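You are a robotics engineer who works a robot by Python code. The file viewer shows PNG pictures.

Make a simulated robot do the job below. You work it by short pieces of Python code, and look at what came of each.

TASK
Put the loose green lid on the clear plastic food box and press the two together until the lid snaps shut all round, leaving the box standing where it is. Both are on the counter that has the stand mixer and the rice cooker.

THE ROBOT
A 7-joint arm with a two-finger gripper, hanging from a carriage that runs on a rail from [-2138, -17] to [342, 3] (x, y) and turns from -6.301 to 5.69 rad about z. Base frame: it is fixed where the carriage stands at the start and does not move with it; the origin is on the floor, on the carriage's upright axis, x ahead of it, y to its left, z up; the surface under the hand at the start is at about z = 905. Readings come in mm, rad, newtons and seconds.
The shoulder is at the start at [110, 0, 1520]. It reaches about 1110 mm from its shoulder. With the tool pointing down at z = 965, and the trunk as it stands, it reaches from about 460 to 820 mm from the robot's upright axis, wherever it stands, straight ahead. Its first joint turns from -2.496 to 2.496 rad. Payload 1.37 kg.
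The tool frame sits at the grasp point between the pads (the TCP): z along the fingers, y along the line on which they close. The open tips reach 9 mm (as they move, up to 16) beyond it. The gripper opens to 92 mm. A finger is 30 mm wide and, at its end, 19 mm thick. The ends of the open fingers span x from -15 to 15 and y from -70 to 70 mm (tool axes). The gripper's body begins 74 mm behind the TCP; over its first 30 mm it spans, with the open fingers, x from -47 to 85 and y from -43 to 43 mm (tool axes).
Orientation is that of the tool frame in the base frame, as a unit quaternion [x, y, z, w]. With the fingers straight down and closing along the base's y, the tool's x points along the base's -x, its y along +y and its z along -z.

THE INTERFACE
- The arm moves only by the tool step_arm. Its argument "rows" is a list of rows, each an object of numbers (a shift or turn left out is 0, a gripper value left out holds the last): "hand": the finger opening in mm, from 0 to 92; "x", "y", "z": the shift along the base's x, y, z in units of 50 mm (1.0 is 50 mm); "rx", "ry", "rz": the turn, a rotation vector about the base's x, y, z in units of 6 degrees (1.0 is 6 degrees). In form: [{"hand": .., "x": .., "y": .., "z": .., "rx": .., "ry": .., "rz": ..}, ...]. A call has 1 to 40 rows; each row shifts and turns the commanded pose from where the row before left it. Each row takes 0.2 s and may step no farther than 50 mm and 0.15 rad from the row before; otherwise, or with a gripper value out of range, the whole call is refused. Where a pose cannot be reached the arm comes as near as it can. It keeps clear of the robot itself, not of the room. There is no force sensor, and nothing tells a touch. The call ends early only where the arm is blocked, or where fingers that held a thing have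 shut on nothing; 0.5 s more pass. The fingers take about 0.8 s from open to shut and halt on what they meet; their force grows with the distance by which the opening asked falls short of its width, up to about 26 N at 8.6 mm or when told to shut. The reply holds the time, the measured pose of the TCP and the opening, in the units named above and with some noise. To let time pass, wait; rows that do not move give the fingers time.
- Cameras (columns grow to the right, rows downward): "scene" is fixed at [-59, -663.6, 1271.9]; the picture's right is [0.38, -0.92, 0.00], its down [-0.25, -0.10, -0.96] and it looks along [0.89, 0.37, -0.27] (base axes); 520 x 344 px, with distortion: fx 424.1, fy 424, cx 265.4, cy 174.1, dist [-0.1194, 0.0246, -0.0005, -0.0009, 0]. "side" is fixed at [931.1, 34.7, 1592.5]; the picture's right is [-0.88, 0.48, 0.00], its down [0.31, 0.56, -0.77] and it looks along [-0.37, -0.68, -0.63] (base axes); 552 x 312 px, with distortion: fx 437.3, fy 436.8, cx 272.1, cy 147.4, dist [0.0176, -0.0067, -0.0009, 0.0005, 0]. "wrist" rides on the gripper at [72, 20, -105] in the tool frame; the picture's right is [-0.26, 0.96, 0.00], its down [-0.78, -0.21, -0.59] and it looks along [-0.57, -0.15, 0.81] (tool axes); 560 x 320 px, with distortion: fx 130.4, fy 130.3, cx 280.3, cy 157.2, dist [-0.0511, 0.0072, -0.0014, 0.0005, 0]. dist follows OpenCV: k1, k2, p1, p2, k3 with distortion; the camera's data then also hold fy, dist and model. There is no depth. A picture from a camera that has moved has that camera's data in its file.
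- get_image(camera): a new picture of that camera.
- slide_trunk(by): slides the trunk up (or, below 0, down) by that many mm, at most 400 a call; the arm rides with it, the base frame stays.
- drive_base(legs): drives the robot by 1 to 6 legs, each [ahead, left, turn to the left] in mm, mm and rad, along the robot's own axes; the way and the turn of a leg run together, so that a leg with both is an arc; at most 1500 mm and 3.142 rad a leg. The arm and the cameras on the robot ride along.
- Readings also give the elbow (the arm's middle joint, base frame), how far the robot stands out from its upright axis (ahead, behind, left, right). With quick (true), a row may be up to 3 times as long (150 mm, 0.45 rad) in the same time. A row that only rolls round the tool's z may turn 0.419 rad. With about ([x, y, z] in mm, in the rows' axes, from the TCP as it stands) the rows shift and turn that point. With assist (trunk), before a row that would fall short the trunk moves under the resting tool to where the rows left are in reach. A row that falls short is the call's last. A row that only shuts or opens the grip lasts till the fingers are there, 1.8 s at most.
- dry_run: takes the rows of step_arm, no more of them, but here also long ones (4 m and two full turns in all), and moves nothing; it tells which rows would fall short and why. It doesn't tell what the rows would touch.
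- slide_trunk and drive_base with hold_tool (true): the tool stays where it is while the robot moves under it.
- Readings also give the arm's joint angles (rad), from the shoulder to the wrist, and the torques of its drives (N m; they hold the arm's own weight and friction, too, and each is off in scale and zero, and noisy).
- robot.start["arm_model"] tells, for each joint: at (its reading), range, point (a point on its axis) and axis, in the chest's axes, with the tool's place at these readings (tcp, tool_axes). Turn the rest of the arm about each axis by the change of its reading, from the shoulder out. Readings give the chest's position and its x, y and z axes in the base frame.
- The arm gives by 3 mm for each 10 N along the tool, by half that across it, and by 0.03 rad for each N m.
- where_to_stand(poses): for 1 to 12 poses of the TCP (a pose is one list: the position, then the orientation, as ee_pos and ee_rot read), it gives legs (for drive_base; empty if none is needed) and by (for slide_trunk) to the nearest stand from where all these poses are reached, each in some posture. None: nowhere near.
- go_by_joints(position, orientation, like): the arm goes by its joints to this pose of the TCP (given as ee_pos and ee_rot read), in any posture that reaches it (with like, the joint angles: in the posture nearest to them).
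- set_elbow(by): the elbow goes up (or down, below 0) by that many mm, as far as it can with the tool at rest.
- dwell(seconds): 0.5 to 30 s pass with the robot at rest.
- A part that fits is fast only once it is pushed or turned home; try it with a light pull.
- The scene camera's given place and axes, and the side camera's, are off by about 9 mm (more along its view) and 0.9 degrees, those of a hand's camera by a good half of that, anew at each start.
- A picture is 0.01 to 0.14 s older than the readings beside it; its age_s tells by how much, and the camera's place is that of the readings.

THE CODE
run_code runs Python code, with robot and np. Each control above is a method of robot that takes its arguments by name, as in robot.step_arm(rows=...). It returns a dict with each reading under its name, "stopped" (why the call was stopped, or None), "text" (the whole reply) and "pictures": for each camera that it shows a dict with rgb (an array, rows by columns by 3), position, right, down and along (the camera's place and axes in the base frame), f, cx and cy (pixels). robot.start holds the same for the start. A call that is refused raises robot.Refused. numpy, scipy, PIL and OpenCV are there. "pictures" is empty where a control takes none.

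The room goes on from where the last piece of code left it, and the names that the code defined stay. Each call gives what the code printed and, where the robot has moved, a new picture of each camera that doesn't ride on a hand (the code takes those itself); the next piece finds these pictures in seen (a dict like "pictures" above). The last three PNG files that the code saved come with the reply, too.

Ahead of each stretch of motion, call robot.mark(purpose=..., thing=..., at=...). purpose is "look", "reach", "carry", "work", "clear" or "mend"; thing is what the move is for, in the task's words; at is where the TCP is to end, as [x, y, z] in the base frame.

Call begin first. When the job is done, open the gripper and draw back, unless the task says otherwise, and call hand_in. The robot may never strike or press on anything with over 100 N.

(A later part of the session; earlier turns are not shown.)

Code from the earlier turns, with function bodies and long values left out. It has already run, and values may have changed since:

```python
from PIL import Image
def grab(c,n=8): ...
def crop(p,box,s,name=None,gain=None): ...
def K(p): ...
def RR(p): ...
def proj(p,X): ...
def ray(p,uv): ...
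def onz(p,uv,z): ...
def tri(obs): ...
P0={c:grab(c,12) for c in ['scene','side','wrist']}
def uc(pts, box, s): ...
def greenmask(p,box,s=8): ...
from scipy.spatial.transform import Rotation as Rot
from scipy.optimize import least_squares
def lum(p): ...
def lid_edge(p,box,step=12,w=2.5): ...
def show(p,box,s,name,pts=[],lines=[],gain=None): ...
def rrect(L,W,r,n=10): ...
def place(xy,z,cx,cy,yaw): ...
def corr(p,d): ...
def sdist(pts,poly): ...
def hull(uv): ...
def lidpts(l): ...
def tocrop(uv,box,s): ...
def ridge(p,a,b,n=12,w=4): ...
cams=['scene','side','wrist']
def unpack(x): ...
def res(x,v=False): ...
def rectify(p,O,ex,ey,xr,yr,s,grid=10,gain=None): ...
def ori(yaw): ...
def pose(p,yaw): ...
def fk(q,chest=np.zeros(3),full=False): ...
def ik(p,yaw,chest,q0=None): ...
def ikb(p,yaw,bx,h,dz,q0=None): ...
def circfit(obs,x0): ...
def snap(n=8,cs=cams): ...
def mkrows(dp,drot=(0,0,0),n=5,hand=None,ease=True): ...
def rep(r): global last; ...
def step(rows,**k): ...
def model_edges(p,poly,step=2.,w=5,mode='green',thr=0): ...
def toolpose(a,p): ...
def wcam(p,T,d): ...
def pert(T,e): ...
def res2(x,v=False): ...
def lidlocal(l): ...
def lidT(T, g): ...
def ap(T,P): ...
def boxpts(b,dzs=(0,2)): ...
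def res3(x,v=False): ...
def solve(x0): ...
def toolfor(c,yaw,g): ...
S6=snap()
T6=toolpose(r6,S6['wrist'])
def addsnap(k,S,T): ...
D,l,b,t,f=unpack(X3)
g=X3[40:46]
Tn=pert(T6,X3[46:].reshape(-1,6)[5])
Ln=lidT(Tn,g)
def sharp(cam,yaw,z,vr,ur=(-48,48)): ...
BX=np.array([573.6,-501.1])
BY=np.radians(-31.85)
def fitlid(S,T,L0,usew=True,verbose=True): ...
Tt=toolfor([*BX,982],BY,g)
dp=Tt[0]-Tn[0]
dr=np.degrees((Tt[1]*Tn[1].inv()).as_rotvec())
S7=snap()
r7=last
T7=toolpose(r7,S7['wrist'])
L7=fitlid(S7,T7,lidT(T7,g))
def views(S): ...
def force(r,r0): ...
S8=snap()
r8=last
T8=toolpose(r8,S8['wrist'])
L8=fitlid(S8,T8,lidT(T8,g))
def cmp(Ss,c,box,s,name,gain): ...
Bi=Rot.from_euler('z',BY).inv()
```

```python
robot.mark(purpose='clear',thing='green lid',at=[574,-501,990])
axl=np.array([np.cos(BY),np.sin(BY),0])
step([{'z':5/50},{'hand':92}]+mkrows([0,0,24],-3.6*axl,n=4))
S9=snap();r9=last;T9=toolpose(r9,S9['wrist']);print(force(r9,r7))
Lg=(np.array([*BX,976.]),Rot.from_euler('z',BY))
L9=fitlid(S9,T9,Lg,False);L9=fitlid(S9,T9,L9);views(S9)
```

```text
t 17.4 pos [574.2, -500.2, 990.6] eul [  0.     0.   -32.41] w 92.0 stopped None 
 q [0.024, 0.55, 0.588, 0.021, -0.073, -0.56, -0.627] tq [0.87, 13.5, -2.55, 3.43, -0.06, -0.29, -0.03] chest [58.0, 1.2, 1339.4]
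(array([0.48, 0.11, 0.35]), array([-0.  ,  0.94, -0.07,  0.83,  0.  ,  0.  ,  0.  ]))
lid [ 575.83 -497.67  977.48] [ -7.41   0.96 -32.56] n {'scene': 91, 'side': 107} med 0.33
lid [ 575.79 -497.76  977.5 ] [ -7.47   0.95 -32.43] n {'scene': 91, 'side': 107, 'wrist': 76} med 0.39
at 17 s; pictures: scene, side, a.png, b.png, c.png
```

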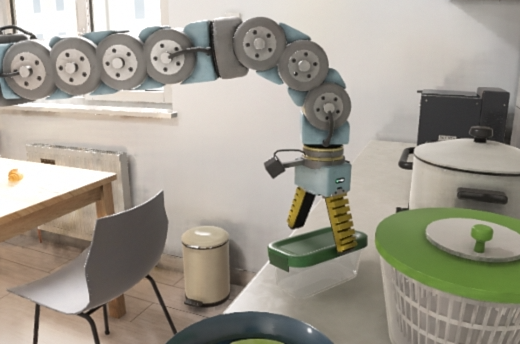

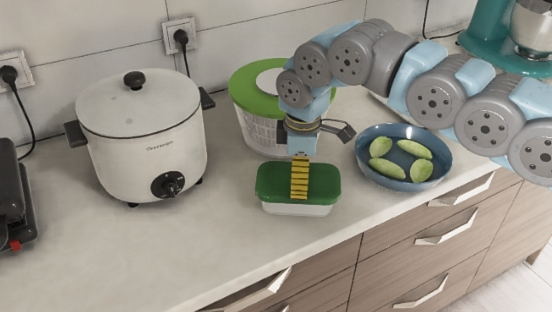

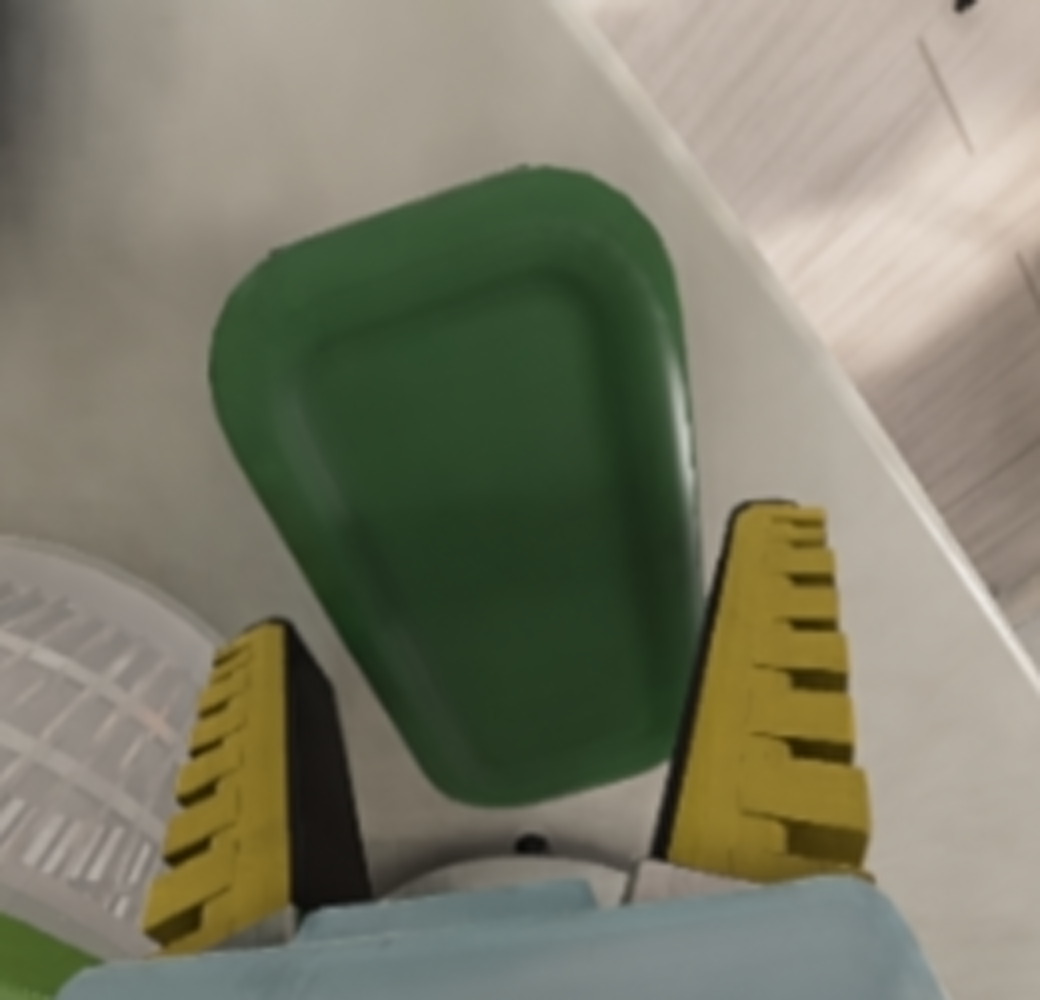

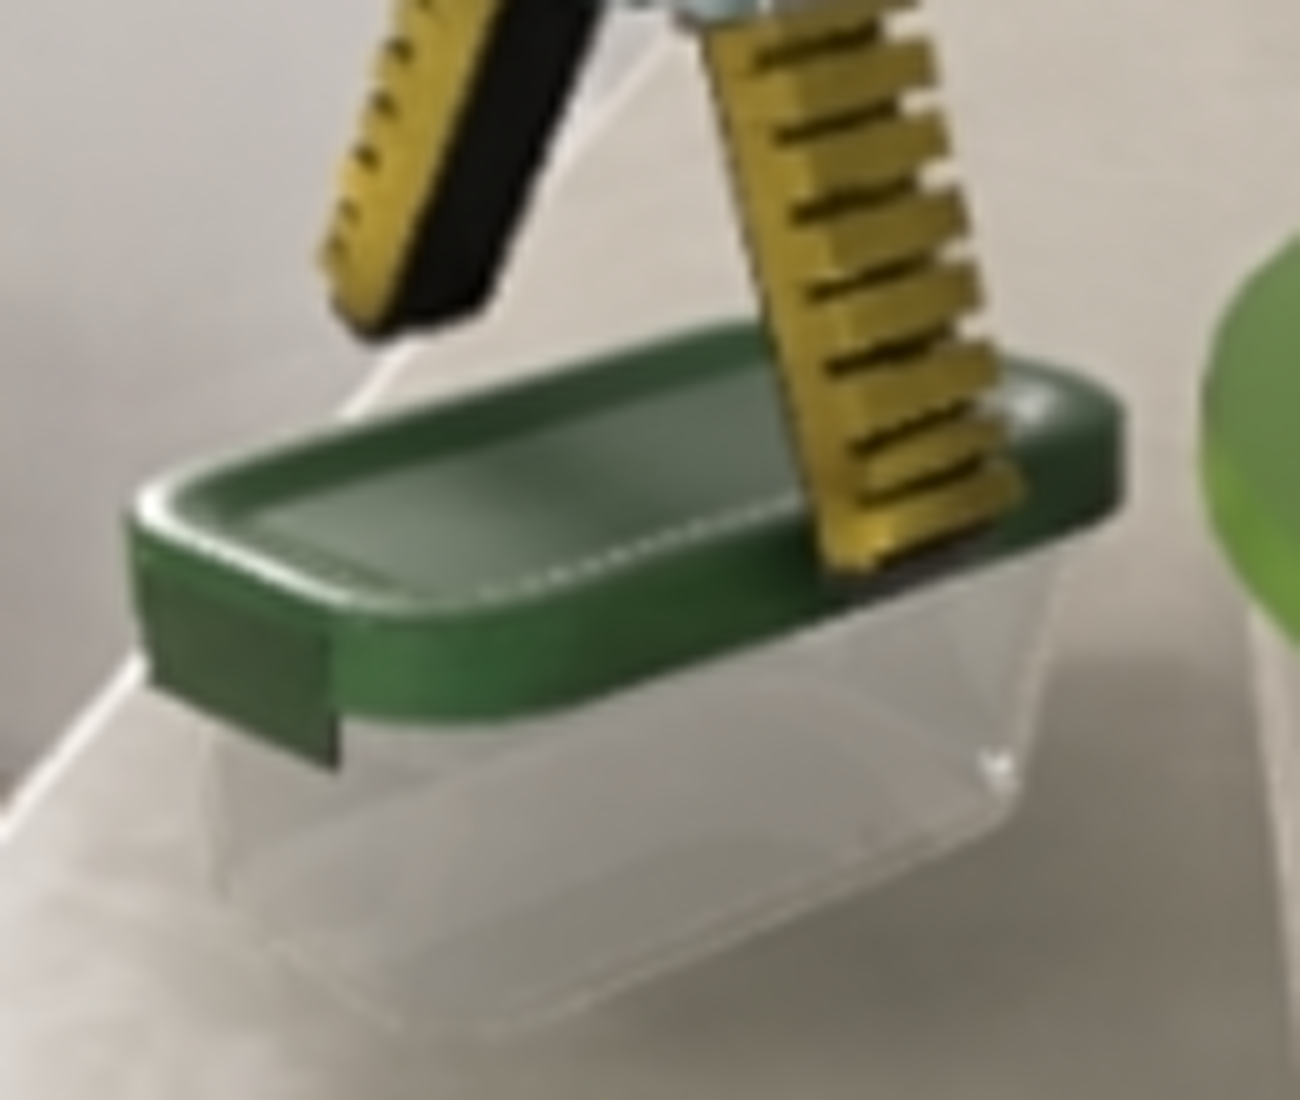

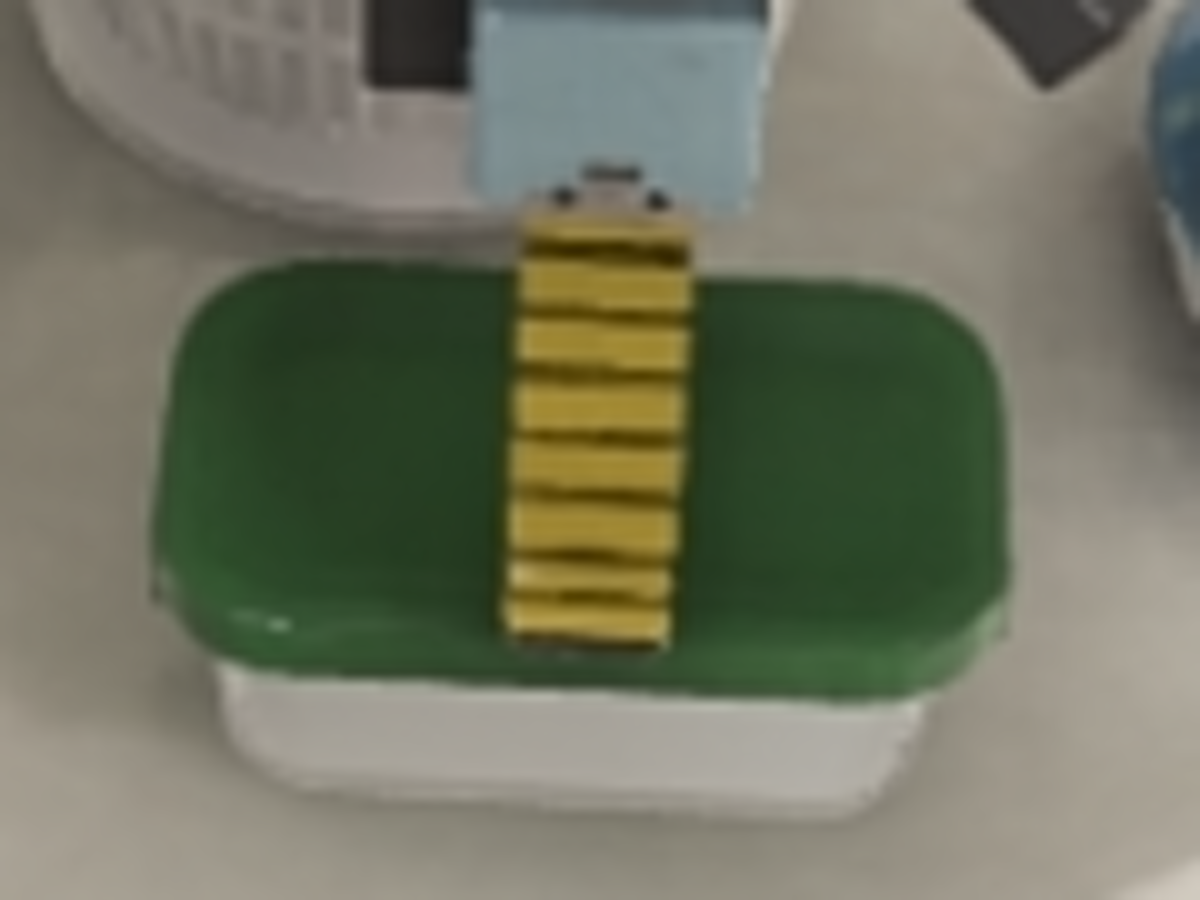

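```python
S9b={c:grab(c,24) for c in ['scene','side']}
cmp([S7,S8,S9b],'side',(250,190,350,222),14,'a.png',(125,195))
cmp([S7,S8,S9b],'scene',(265,240,375,302),9,'b.png',(135,200))
for pnt in [(-84.1,0),(-75.7,-39.9),(-55,-48.3),(0,-48.3),(55,-48.3),(75.7,-39.9),(84.1,0),(75.7,39.9),(0,48.3),(-75.7,39.9)]:
    print(pnt,Bi.apply(ap(L9,[*pnt,-15.5])-[*BX,964.4])-[*pnt,0])
import matplotlib; matplotlib.use('Agg'); import matplotlib.pyplot as plt
```

```text
(-84.1, 0) [-0.16  2.82 -0.86]
(-75.7, -39.9) [-0.48  3.08  4.19]
(-55, -48.3) [-0.55  2.94  4.93]
(0, -48.3) [-0.56  2.39  4.02]
(55, -48.3) [-0.57  1.84  3.11]
(75.7, -39.9) [-0.51  1.56  1.67]
(84.1, 0) [-0.2   1.13 -3.66]
(75.7, 39.9) [ 0.12  0.88 -8.71]
(0, 48.3) [ 0.2   1.56 -8.54]
(-75.7, 39.9) [ 0.15  2.4  -6.19]
Traceback (most recent call last):
  File "code27", line 7, in <module>
    import matplotlib; matplotlib.use('Agg'); import matplotlib.pyplot as plt
    ^^^^^^^^^^^^^^^^^
ModuleNotFoundError: No module named 'matplotlib'
at 17 s; pictures: a.png, b.png
```

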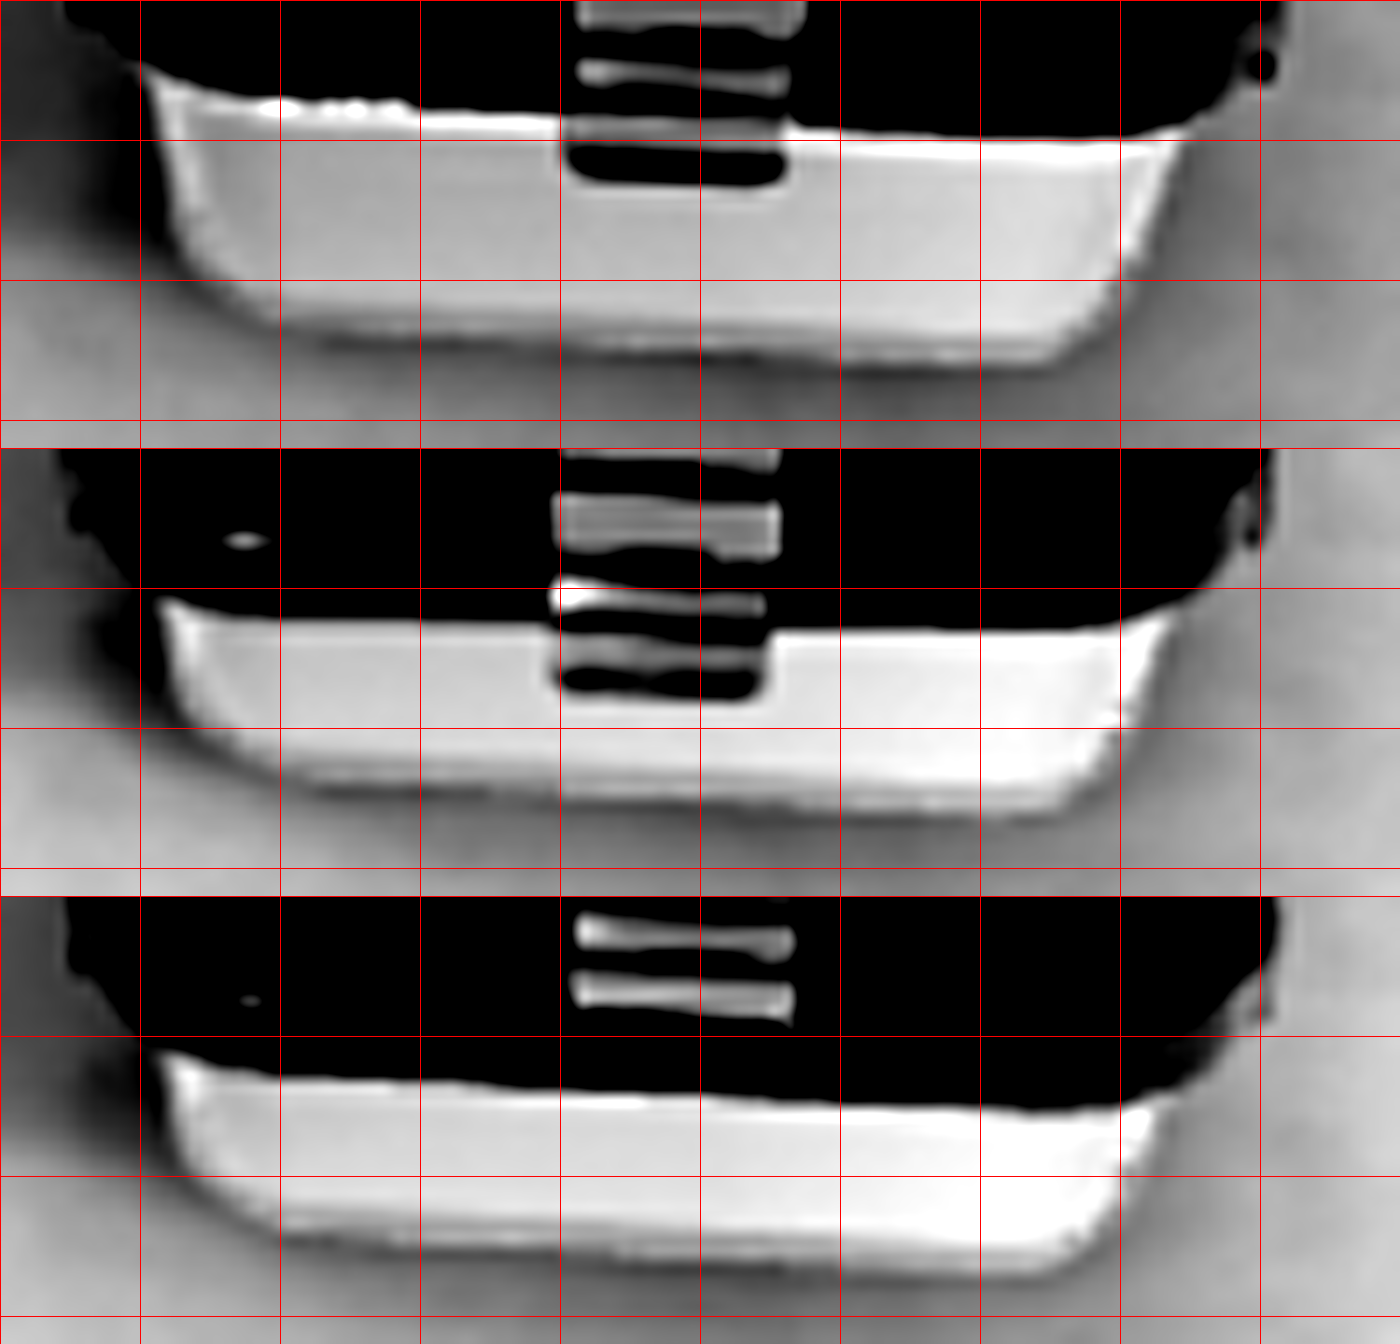

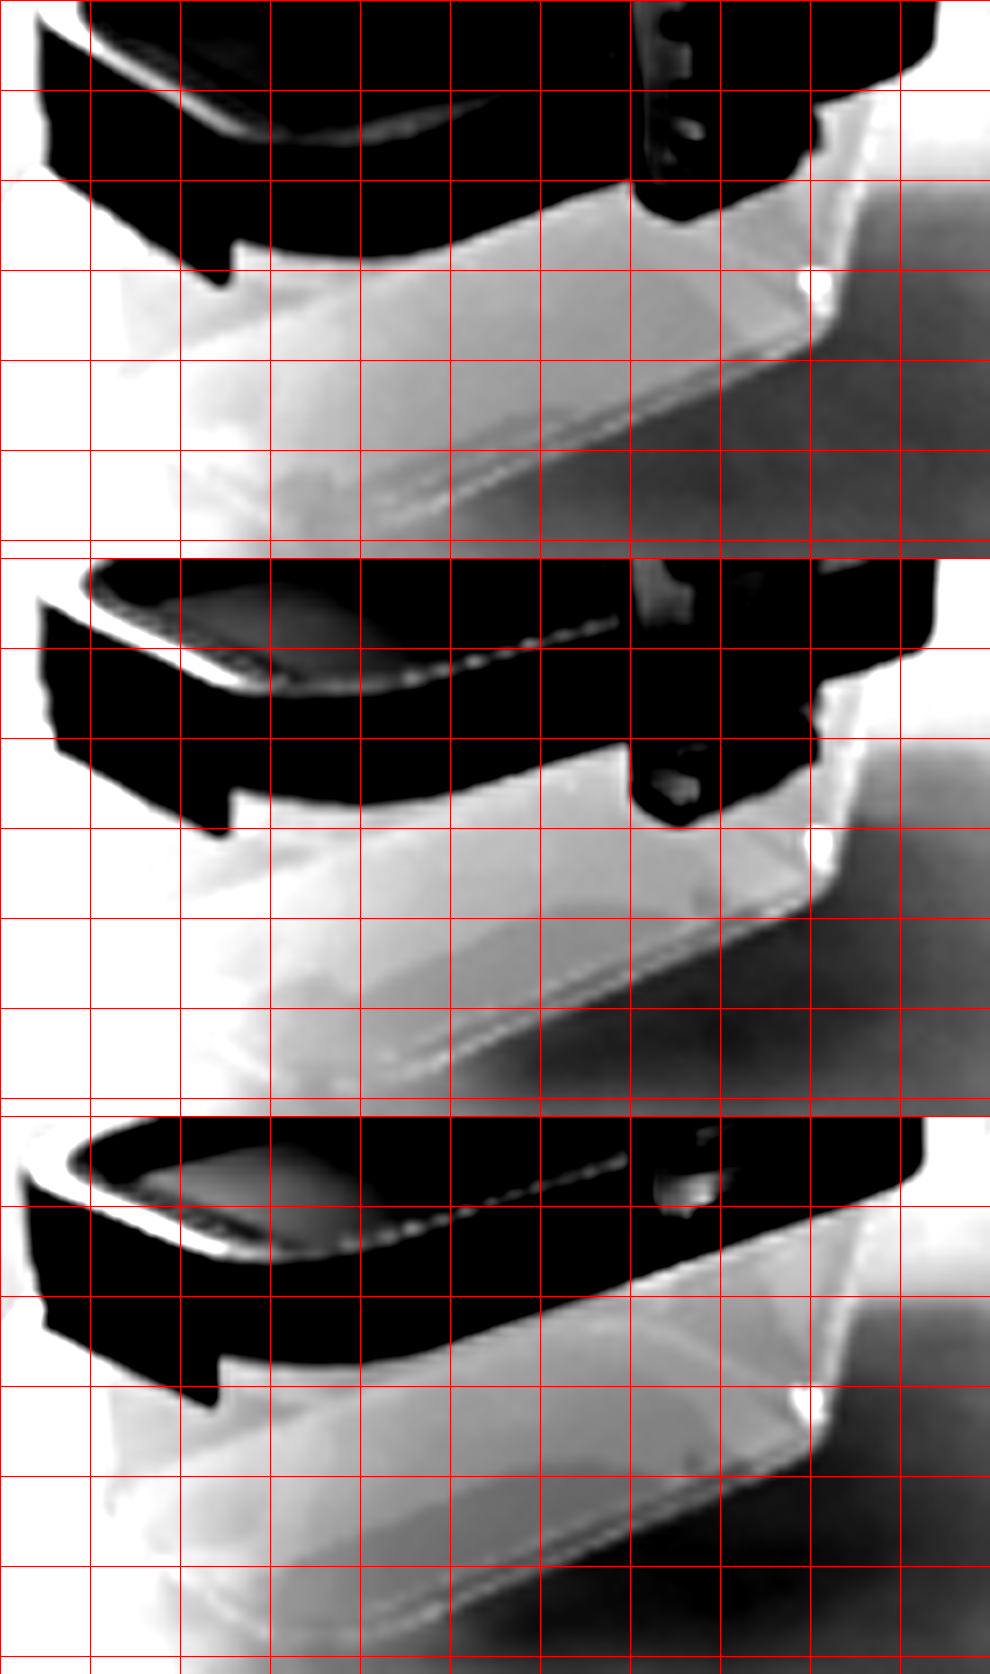

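```python
robot.mark(purpose='work',thing='green lid',at=[574,-500,982])
step([{'z':12/50},{'z':2/50,'hand':45},{'hand':45}])
S10=snap();r10=last;T10=toolpose(r10,S10['wrist'])
L10=fitlid(S10,T10,L9);views(S10)
def fing(S,T,name):
    Image.fromarray(rectify(wcam(S['wrist'],T,D['wrist']),T[0]+T[1].apply([15,0,0]),T[1].apply([0,1,0]),T[1].apply([0,0,1]),(-80,80),(-85,30),7)).save(name)
fing(S10,T10,'a.png')
crop(S10['scene'],(255,180,385,305),9,'b.png');
```

```text
t 18.1 pos [573.2, -497.8, 1003.5] eul [  0.14  -0.08 -32.41] w 46.3 stopped None 
 q [0.012, 0.553, 0.593, 0.03, -0.08, -0.574, -0.632] tq [2.36, 12.78, -2.52, 3.65, 0.0, -0.44, -0.08] chest [57.9, 1.1, 1339.4]
lid [ 575.65 -497.56  977.46] [ -7.45   0.97 -32.58] n {'scene': 102, 'side': 107, 'wrist': 60} med 0.37
at 18 s; pictures: scene, side, c.png, a.png, b.png
```

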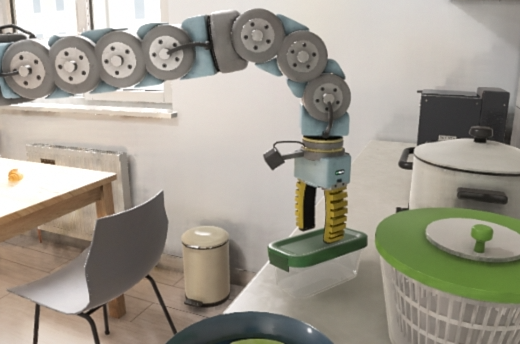

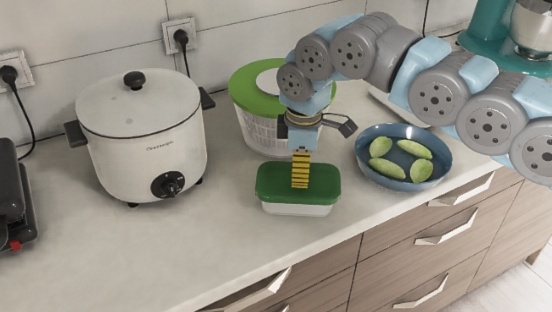

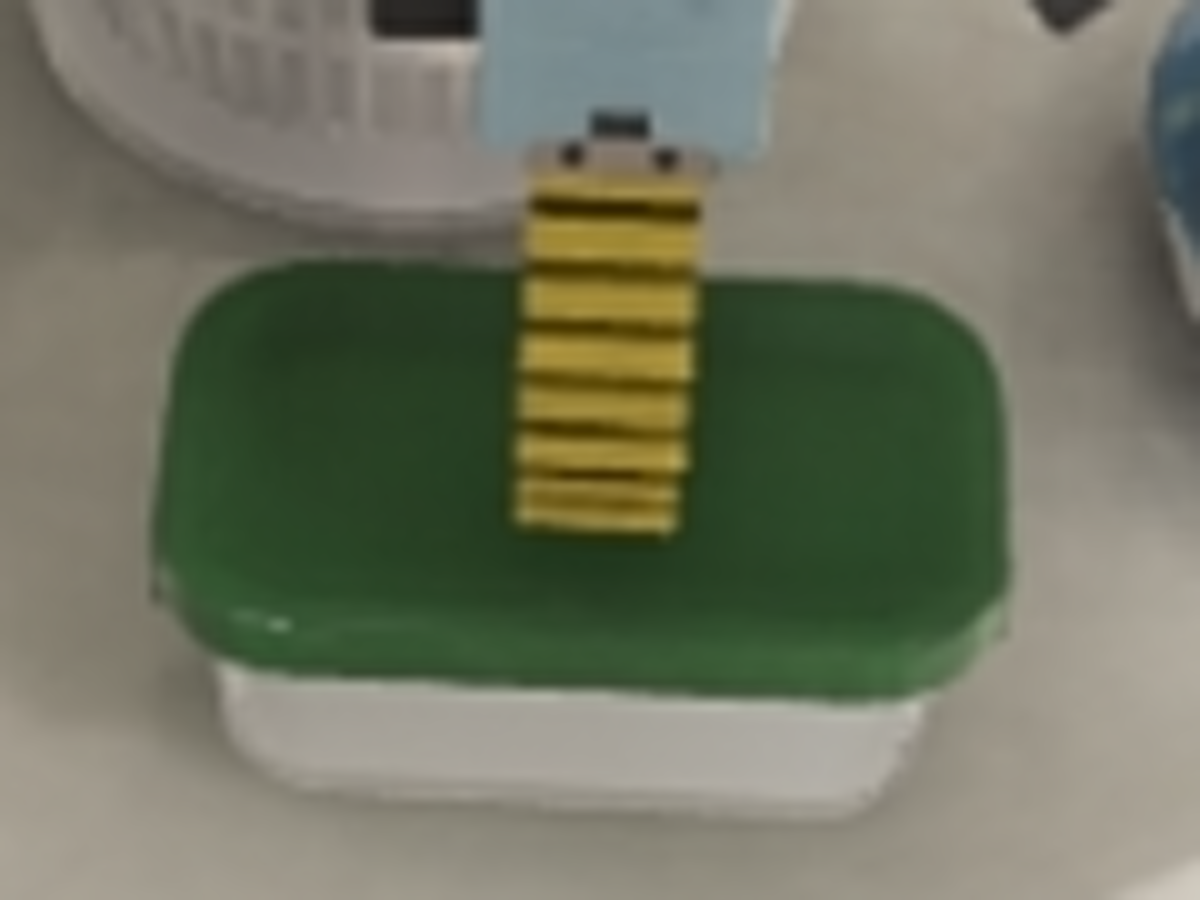

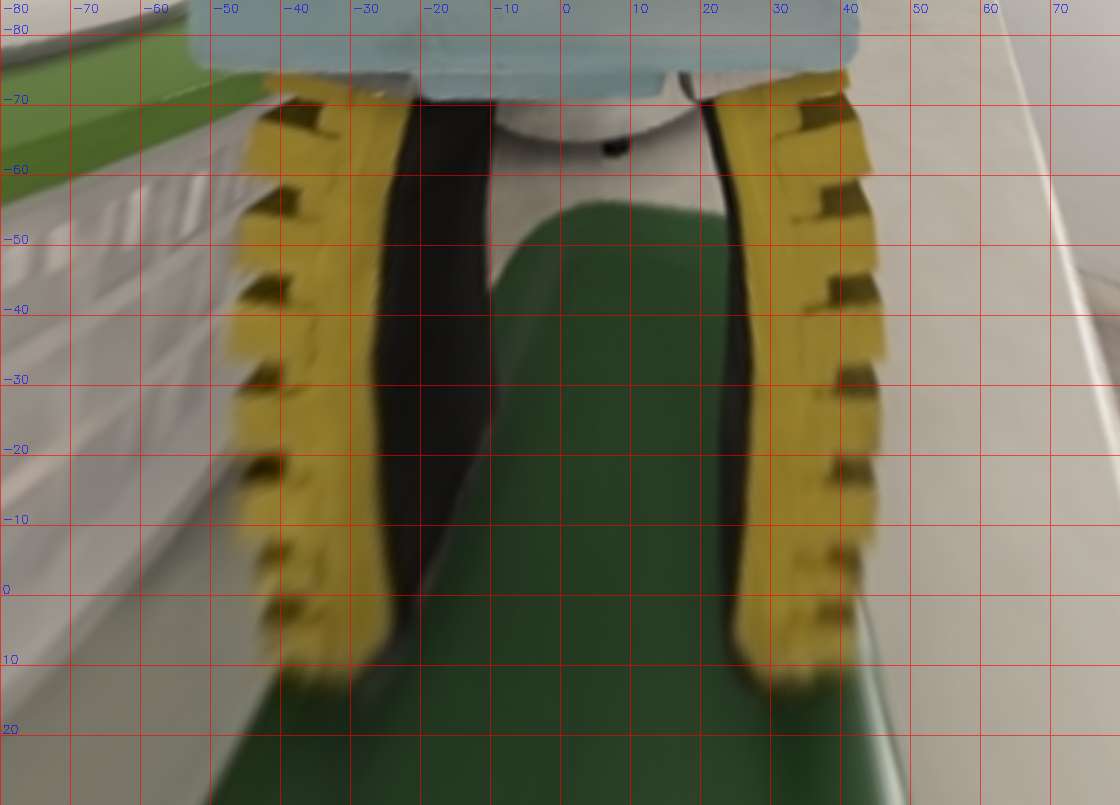

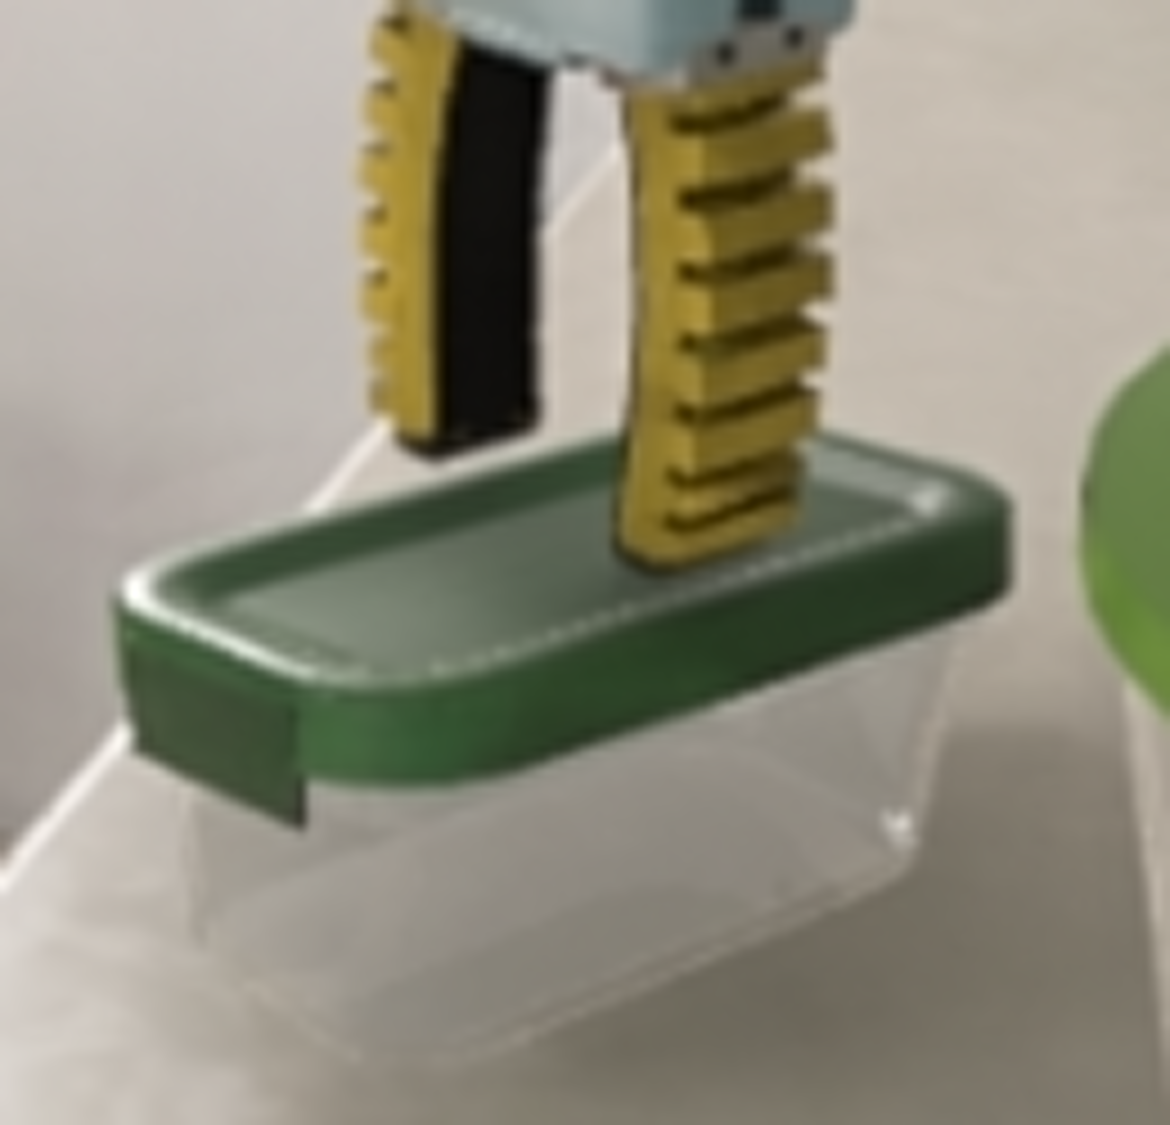

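```python
print(T10[0])
step(mkrows([.5,-.7,-7],n=1)+mkrows([0,0,-11.5],n=4,ease=False))
S11=snap();r11=last;T11=toolpose(r11,S11['wrist']);print(T11[0],force(r11,r10))
L11=fitlid(S11,T11,(np.array([574.5,-499.3,975.]),Rot.from_euler('z',BY)),False);L11=fitlid(S11,T11,L11);views(S11)
```

```text
[ 572.73 -498.26 1003.6 ]
t 19.3 pos [576.3, -500.5, 986.4] eul [  0.03  -0.11 -32.41] w 46.3 stopped None 
 q [0.03, 0.55, 0.585, 0.016, -0.072, -0.555, -0.623] tq [0.44, 9.62, -2.68, -1.18, 0.24, -0.32, -0.04] chest [58.0, 1.0, 1339.5]
[ 575.32 -500.2   986.39] (array([-0.99, -0.25,  5.37]), array([-0.  ,  0.95, -0.07,  0.82,  0.  ,  0.  , -0.  ]))
lid [ 573.64 -500.05  972.86] [ -0.19   0.02 -32.14] n {'scene': 104, 'side': 104} med 0.42
lid [ 573.5  -499.92  972.89] [ -0.19   0.   -32.2 ] n {'scene': 104, 'side': 103, 'wrist': 63} med 0.4
at 19 s; pictures: scene, side, a.png, b.png, c.png
```

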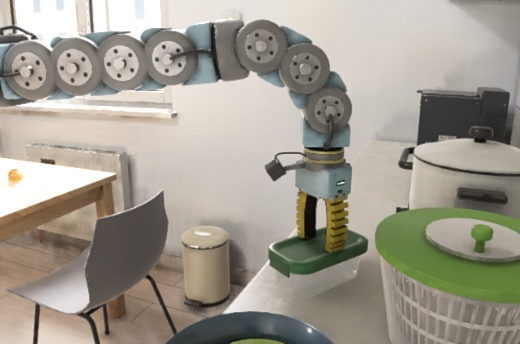

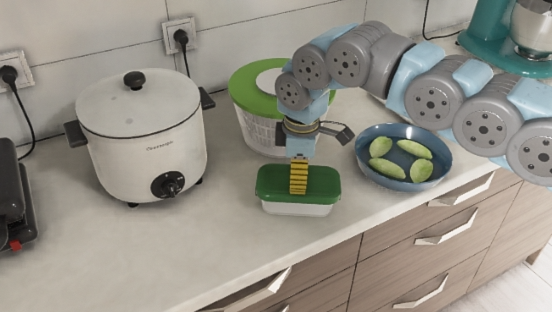

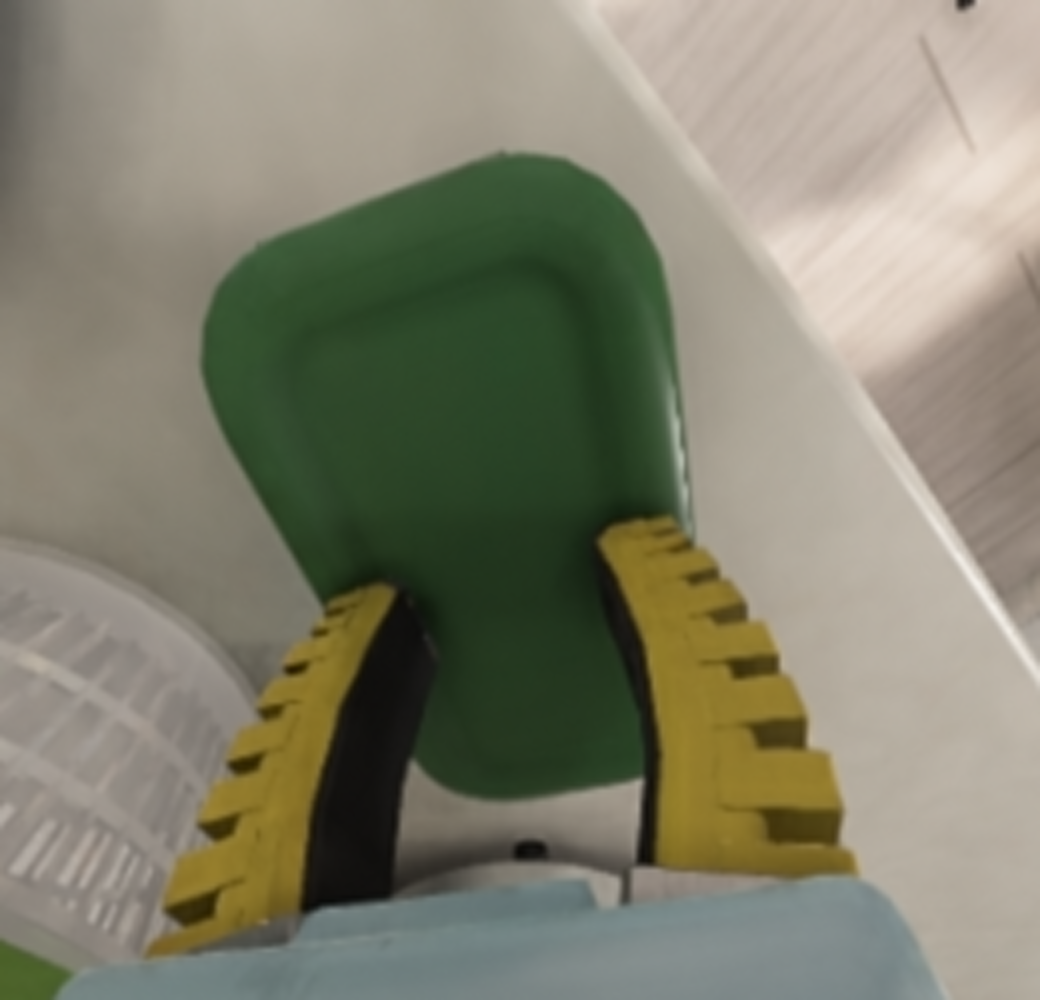

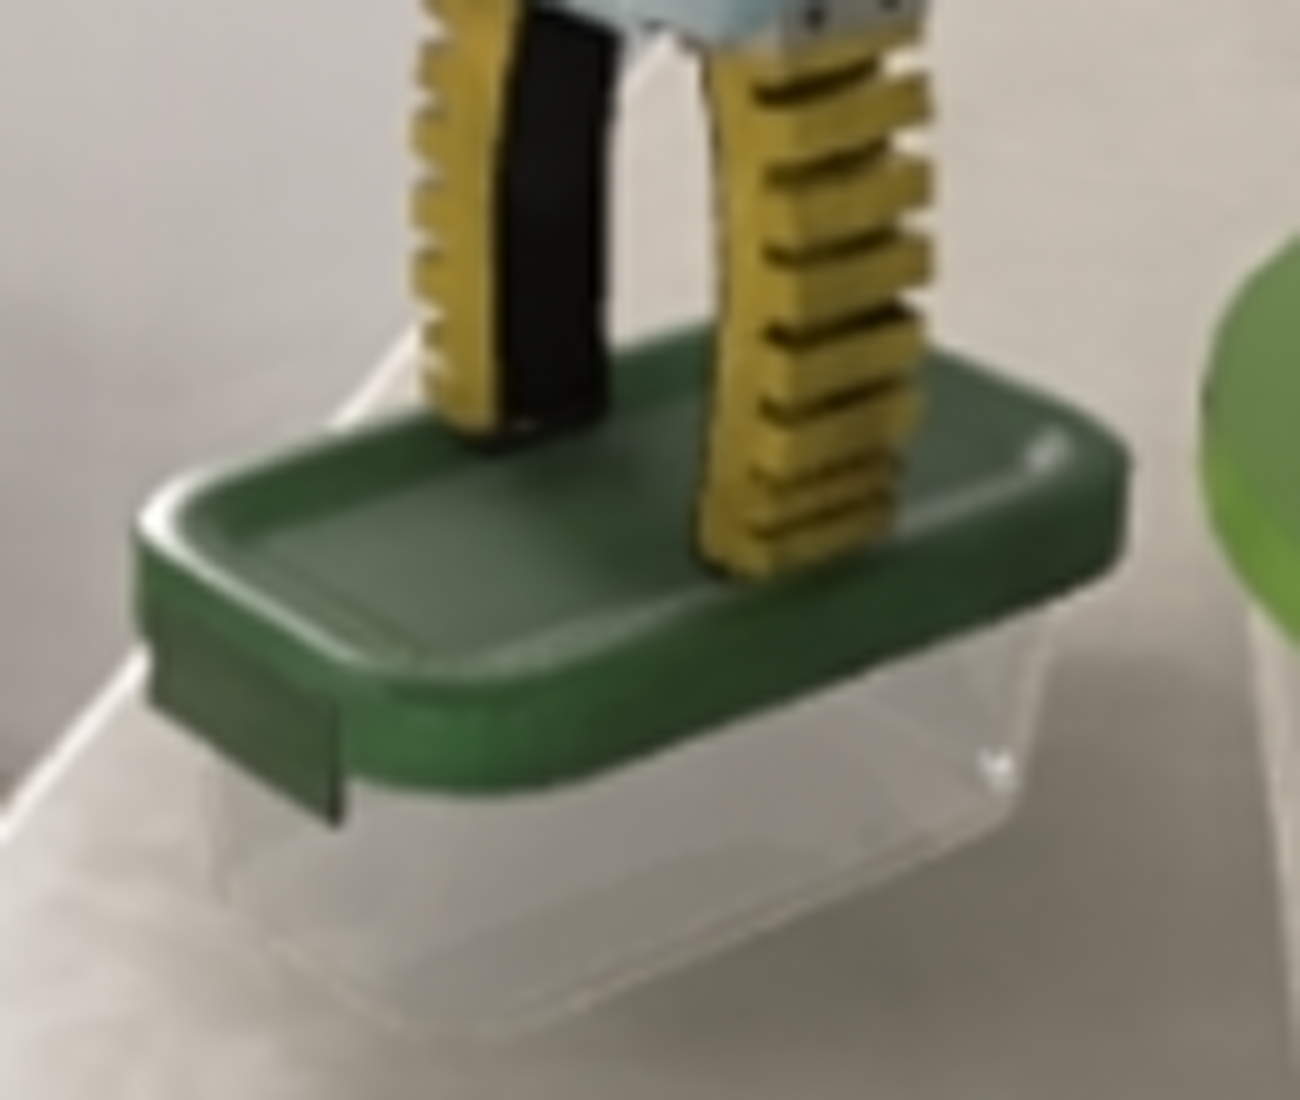

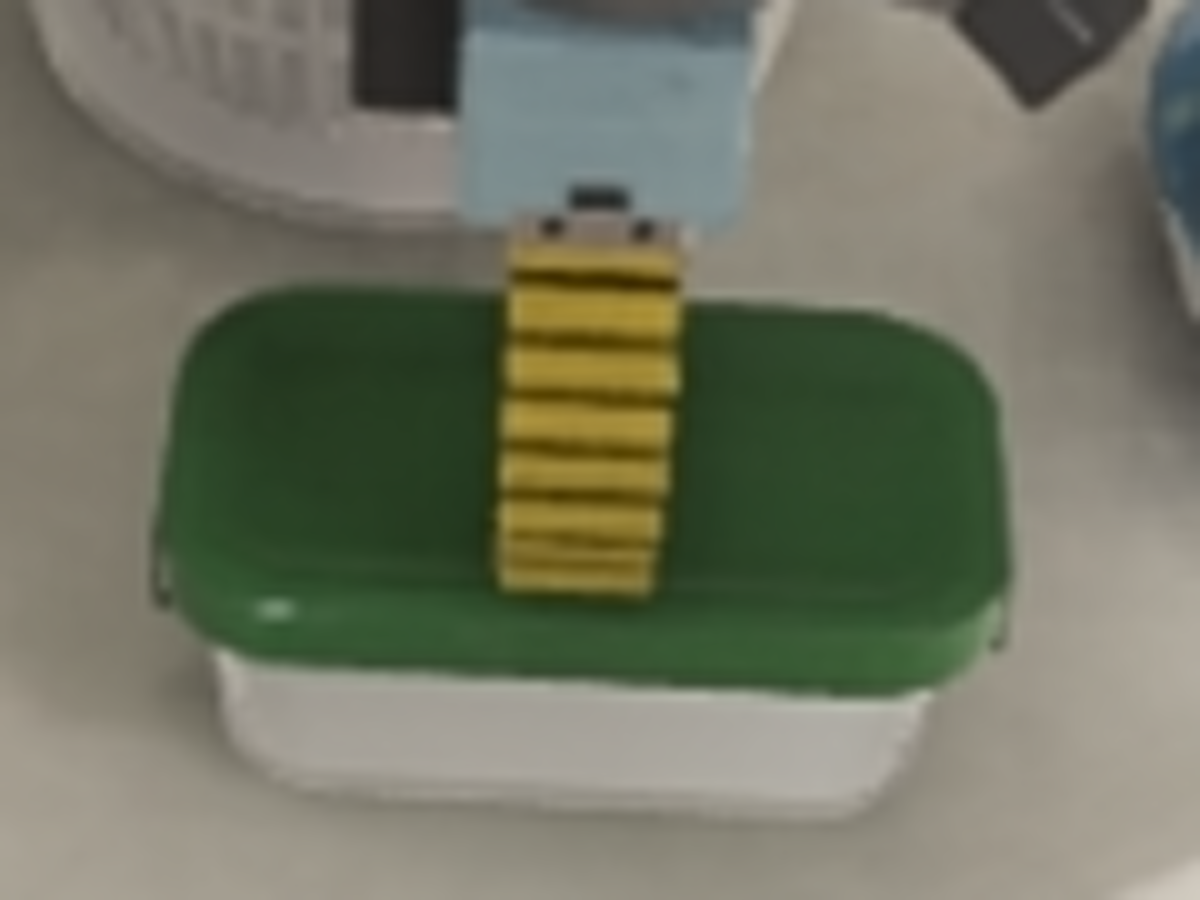

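```python
step(mkrows([-.5,0,-10],n=4,ease=False))
S12=snap();r12=last;T12=toolpose(r12,S12['wrist']);print(T12[0],force(r12,r10))
L12=fitlid(S12,T12,(L11[0]-[0,0,2],L11[1]),False);L12=fitlid(S12,T12,L12);views(S12)
```

```text
t 20.3 pos [575.5, -500.5, 984.7] eul [  0.14  -0.08 -32.41] w 47.3 stopped None 
 q [0.03, 0.55, 0.586, 0.014, -0.068, -0.553, -0.627] tq [2.91, -11.0, -1.39, -21.05, 0.34, 1.87, 0.08] chest [58.5, 0.8, 1338.4]
[ 574.71 -500.53  984.24] (array([-2.67,  2.59, 32.52]), array([-0.  ,  0.95, -0.07,  0.81,  0.  , -0.  , -0.  ]))
lid [ 573.78 -500.09  971.69] [ -0.19   0.07 -32.2 ] n {'scene': 104, 'side': 104} med 0.4
lid [ 573.59 -499.96  971.74] [ -0.18   0.07 -32.22] n {'scene': 103, 'side': 105, 'wrist': 63} med 0.4
at 20 s; pictures: scene, side, a.png, b.png, c.png
```

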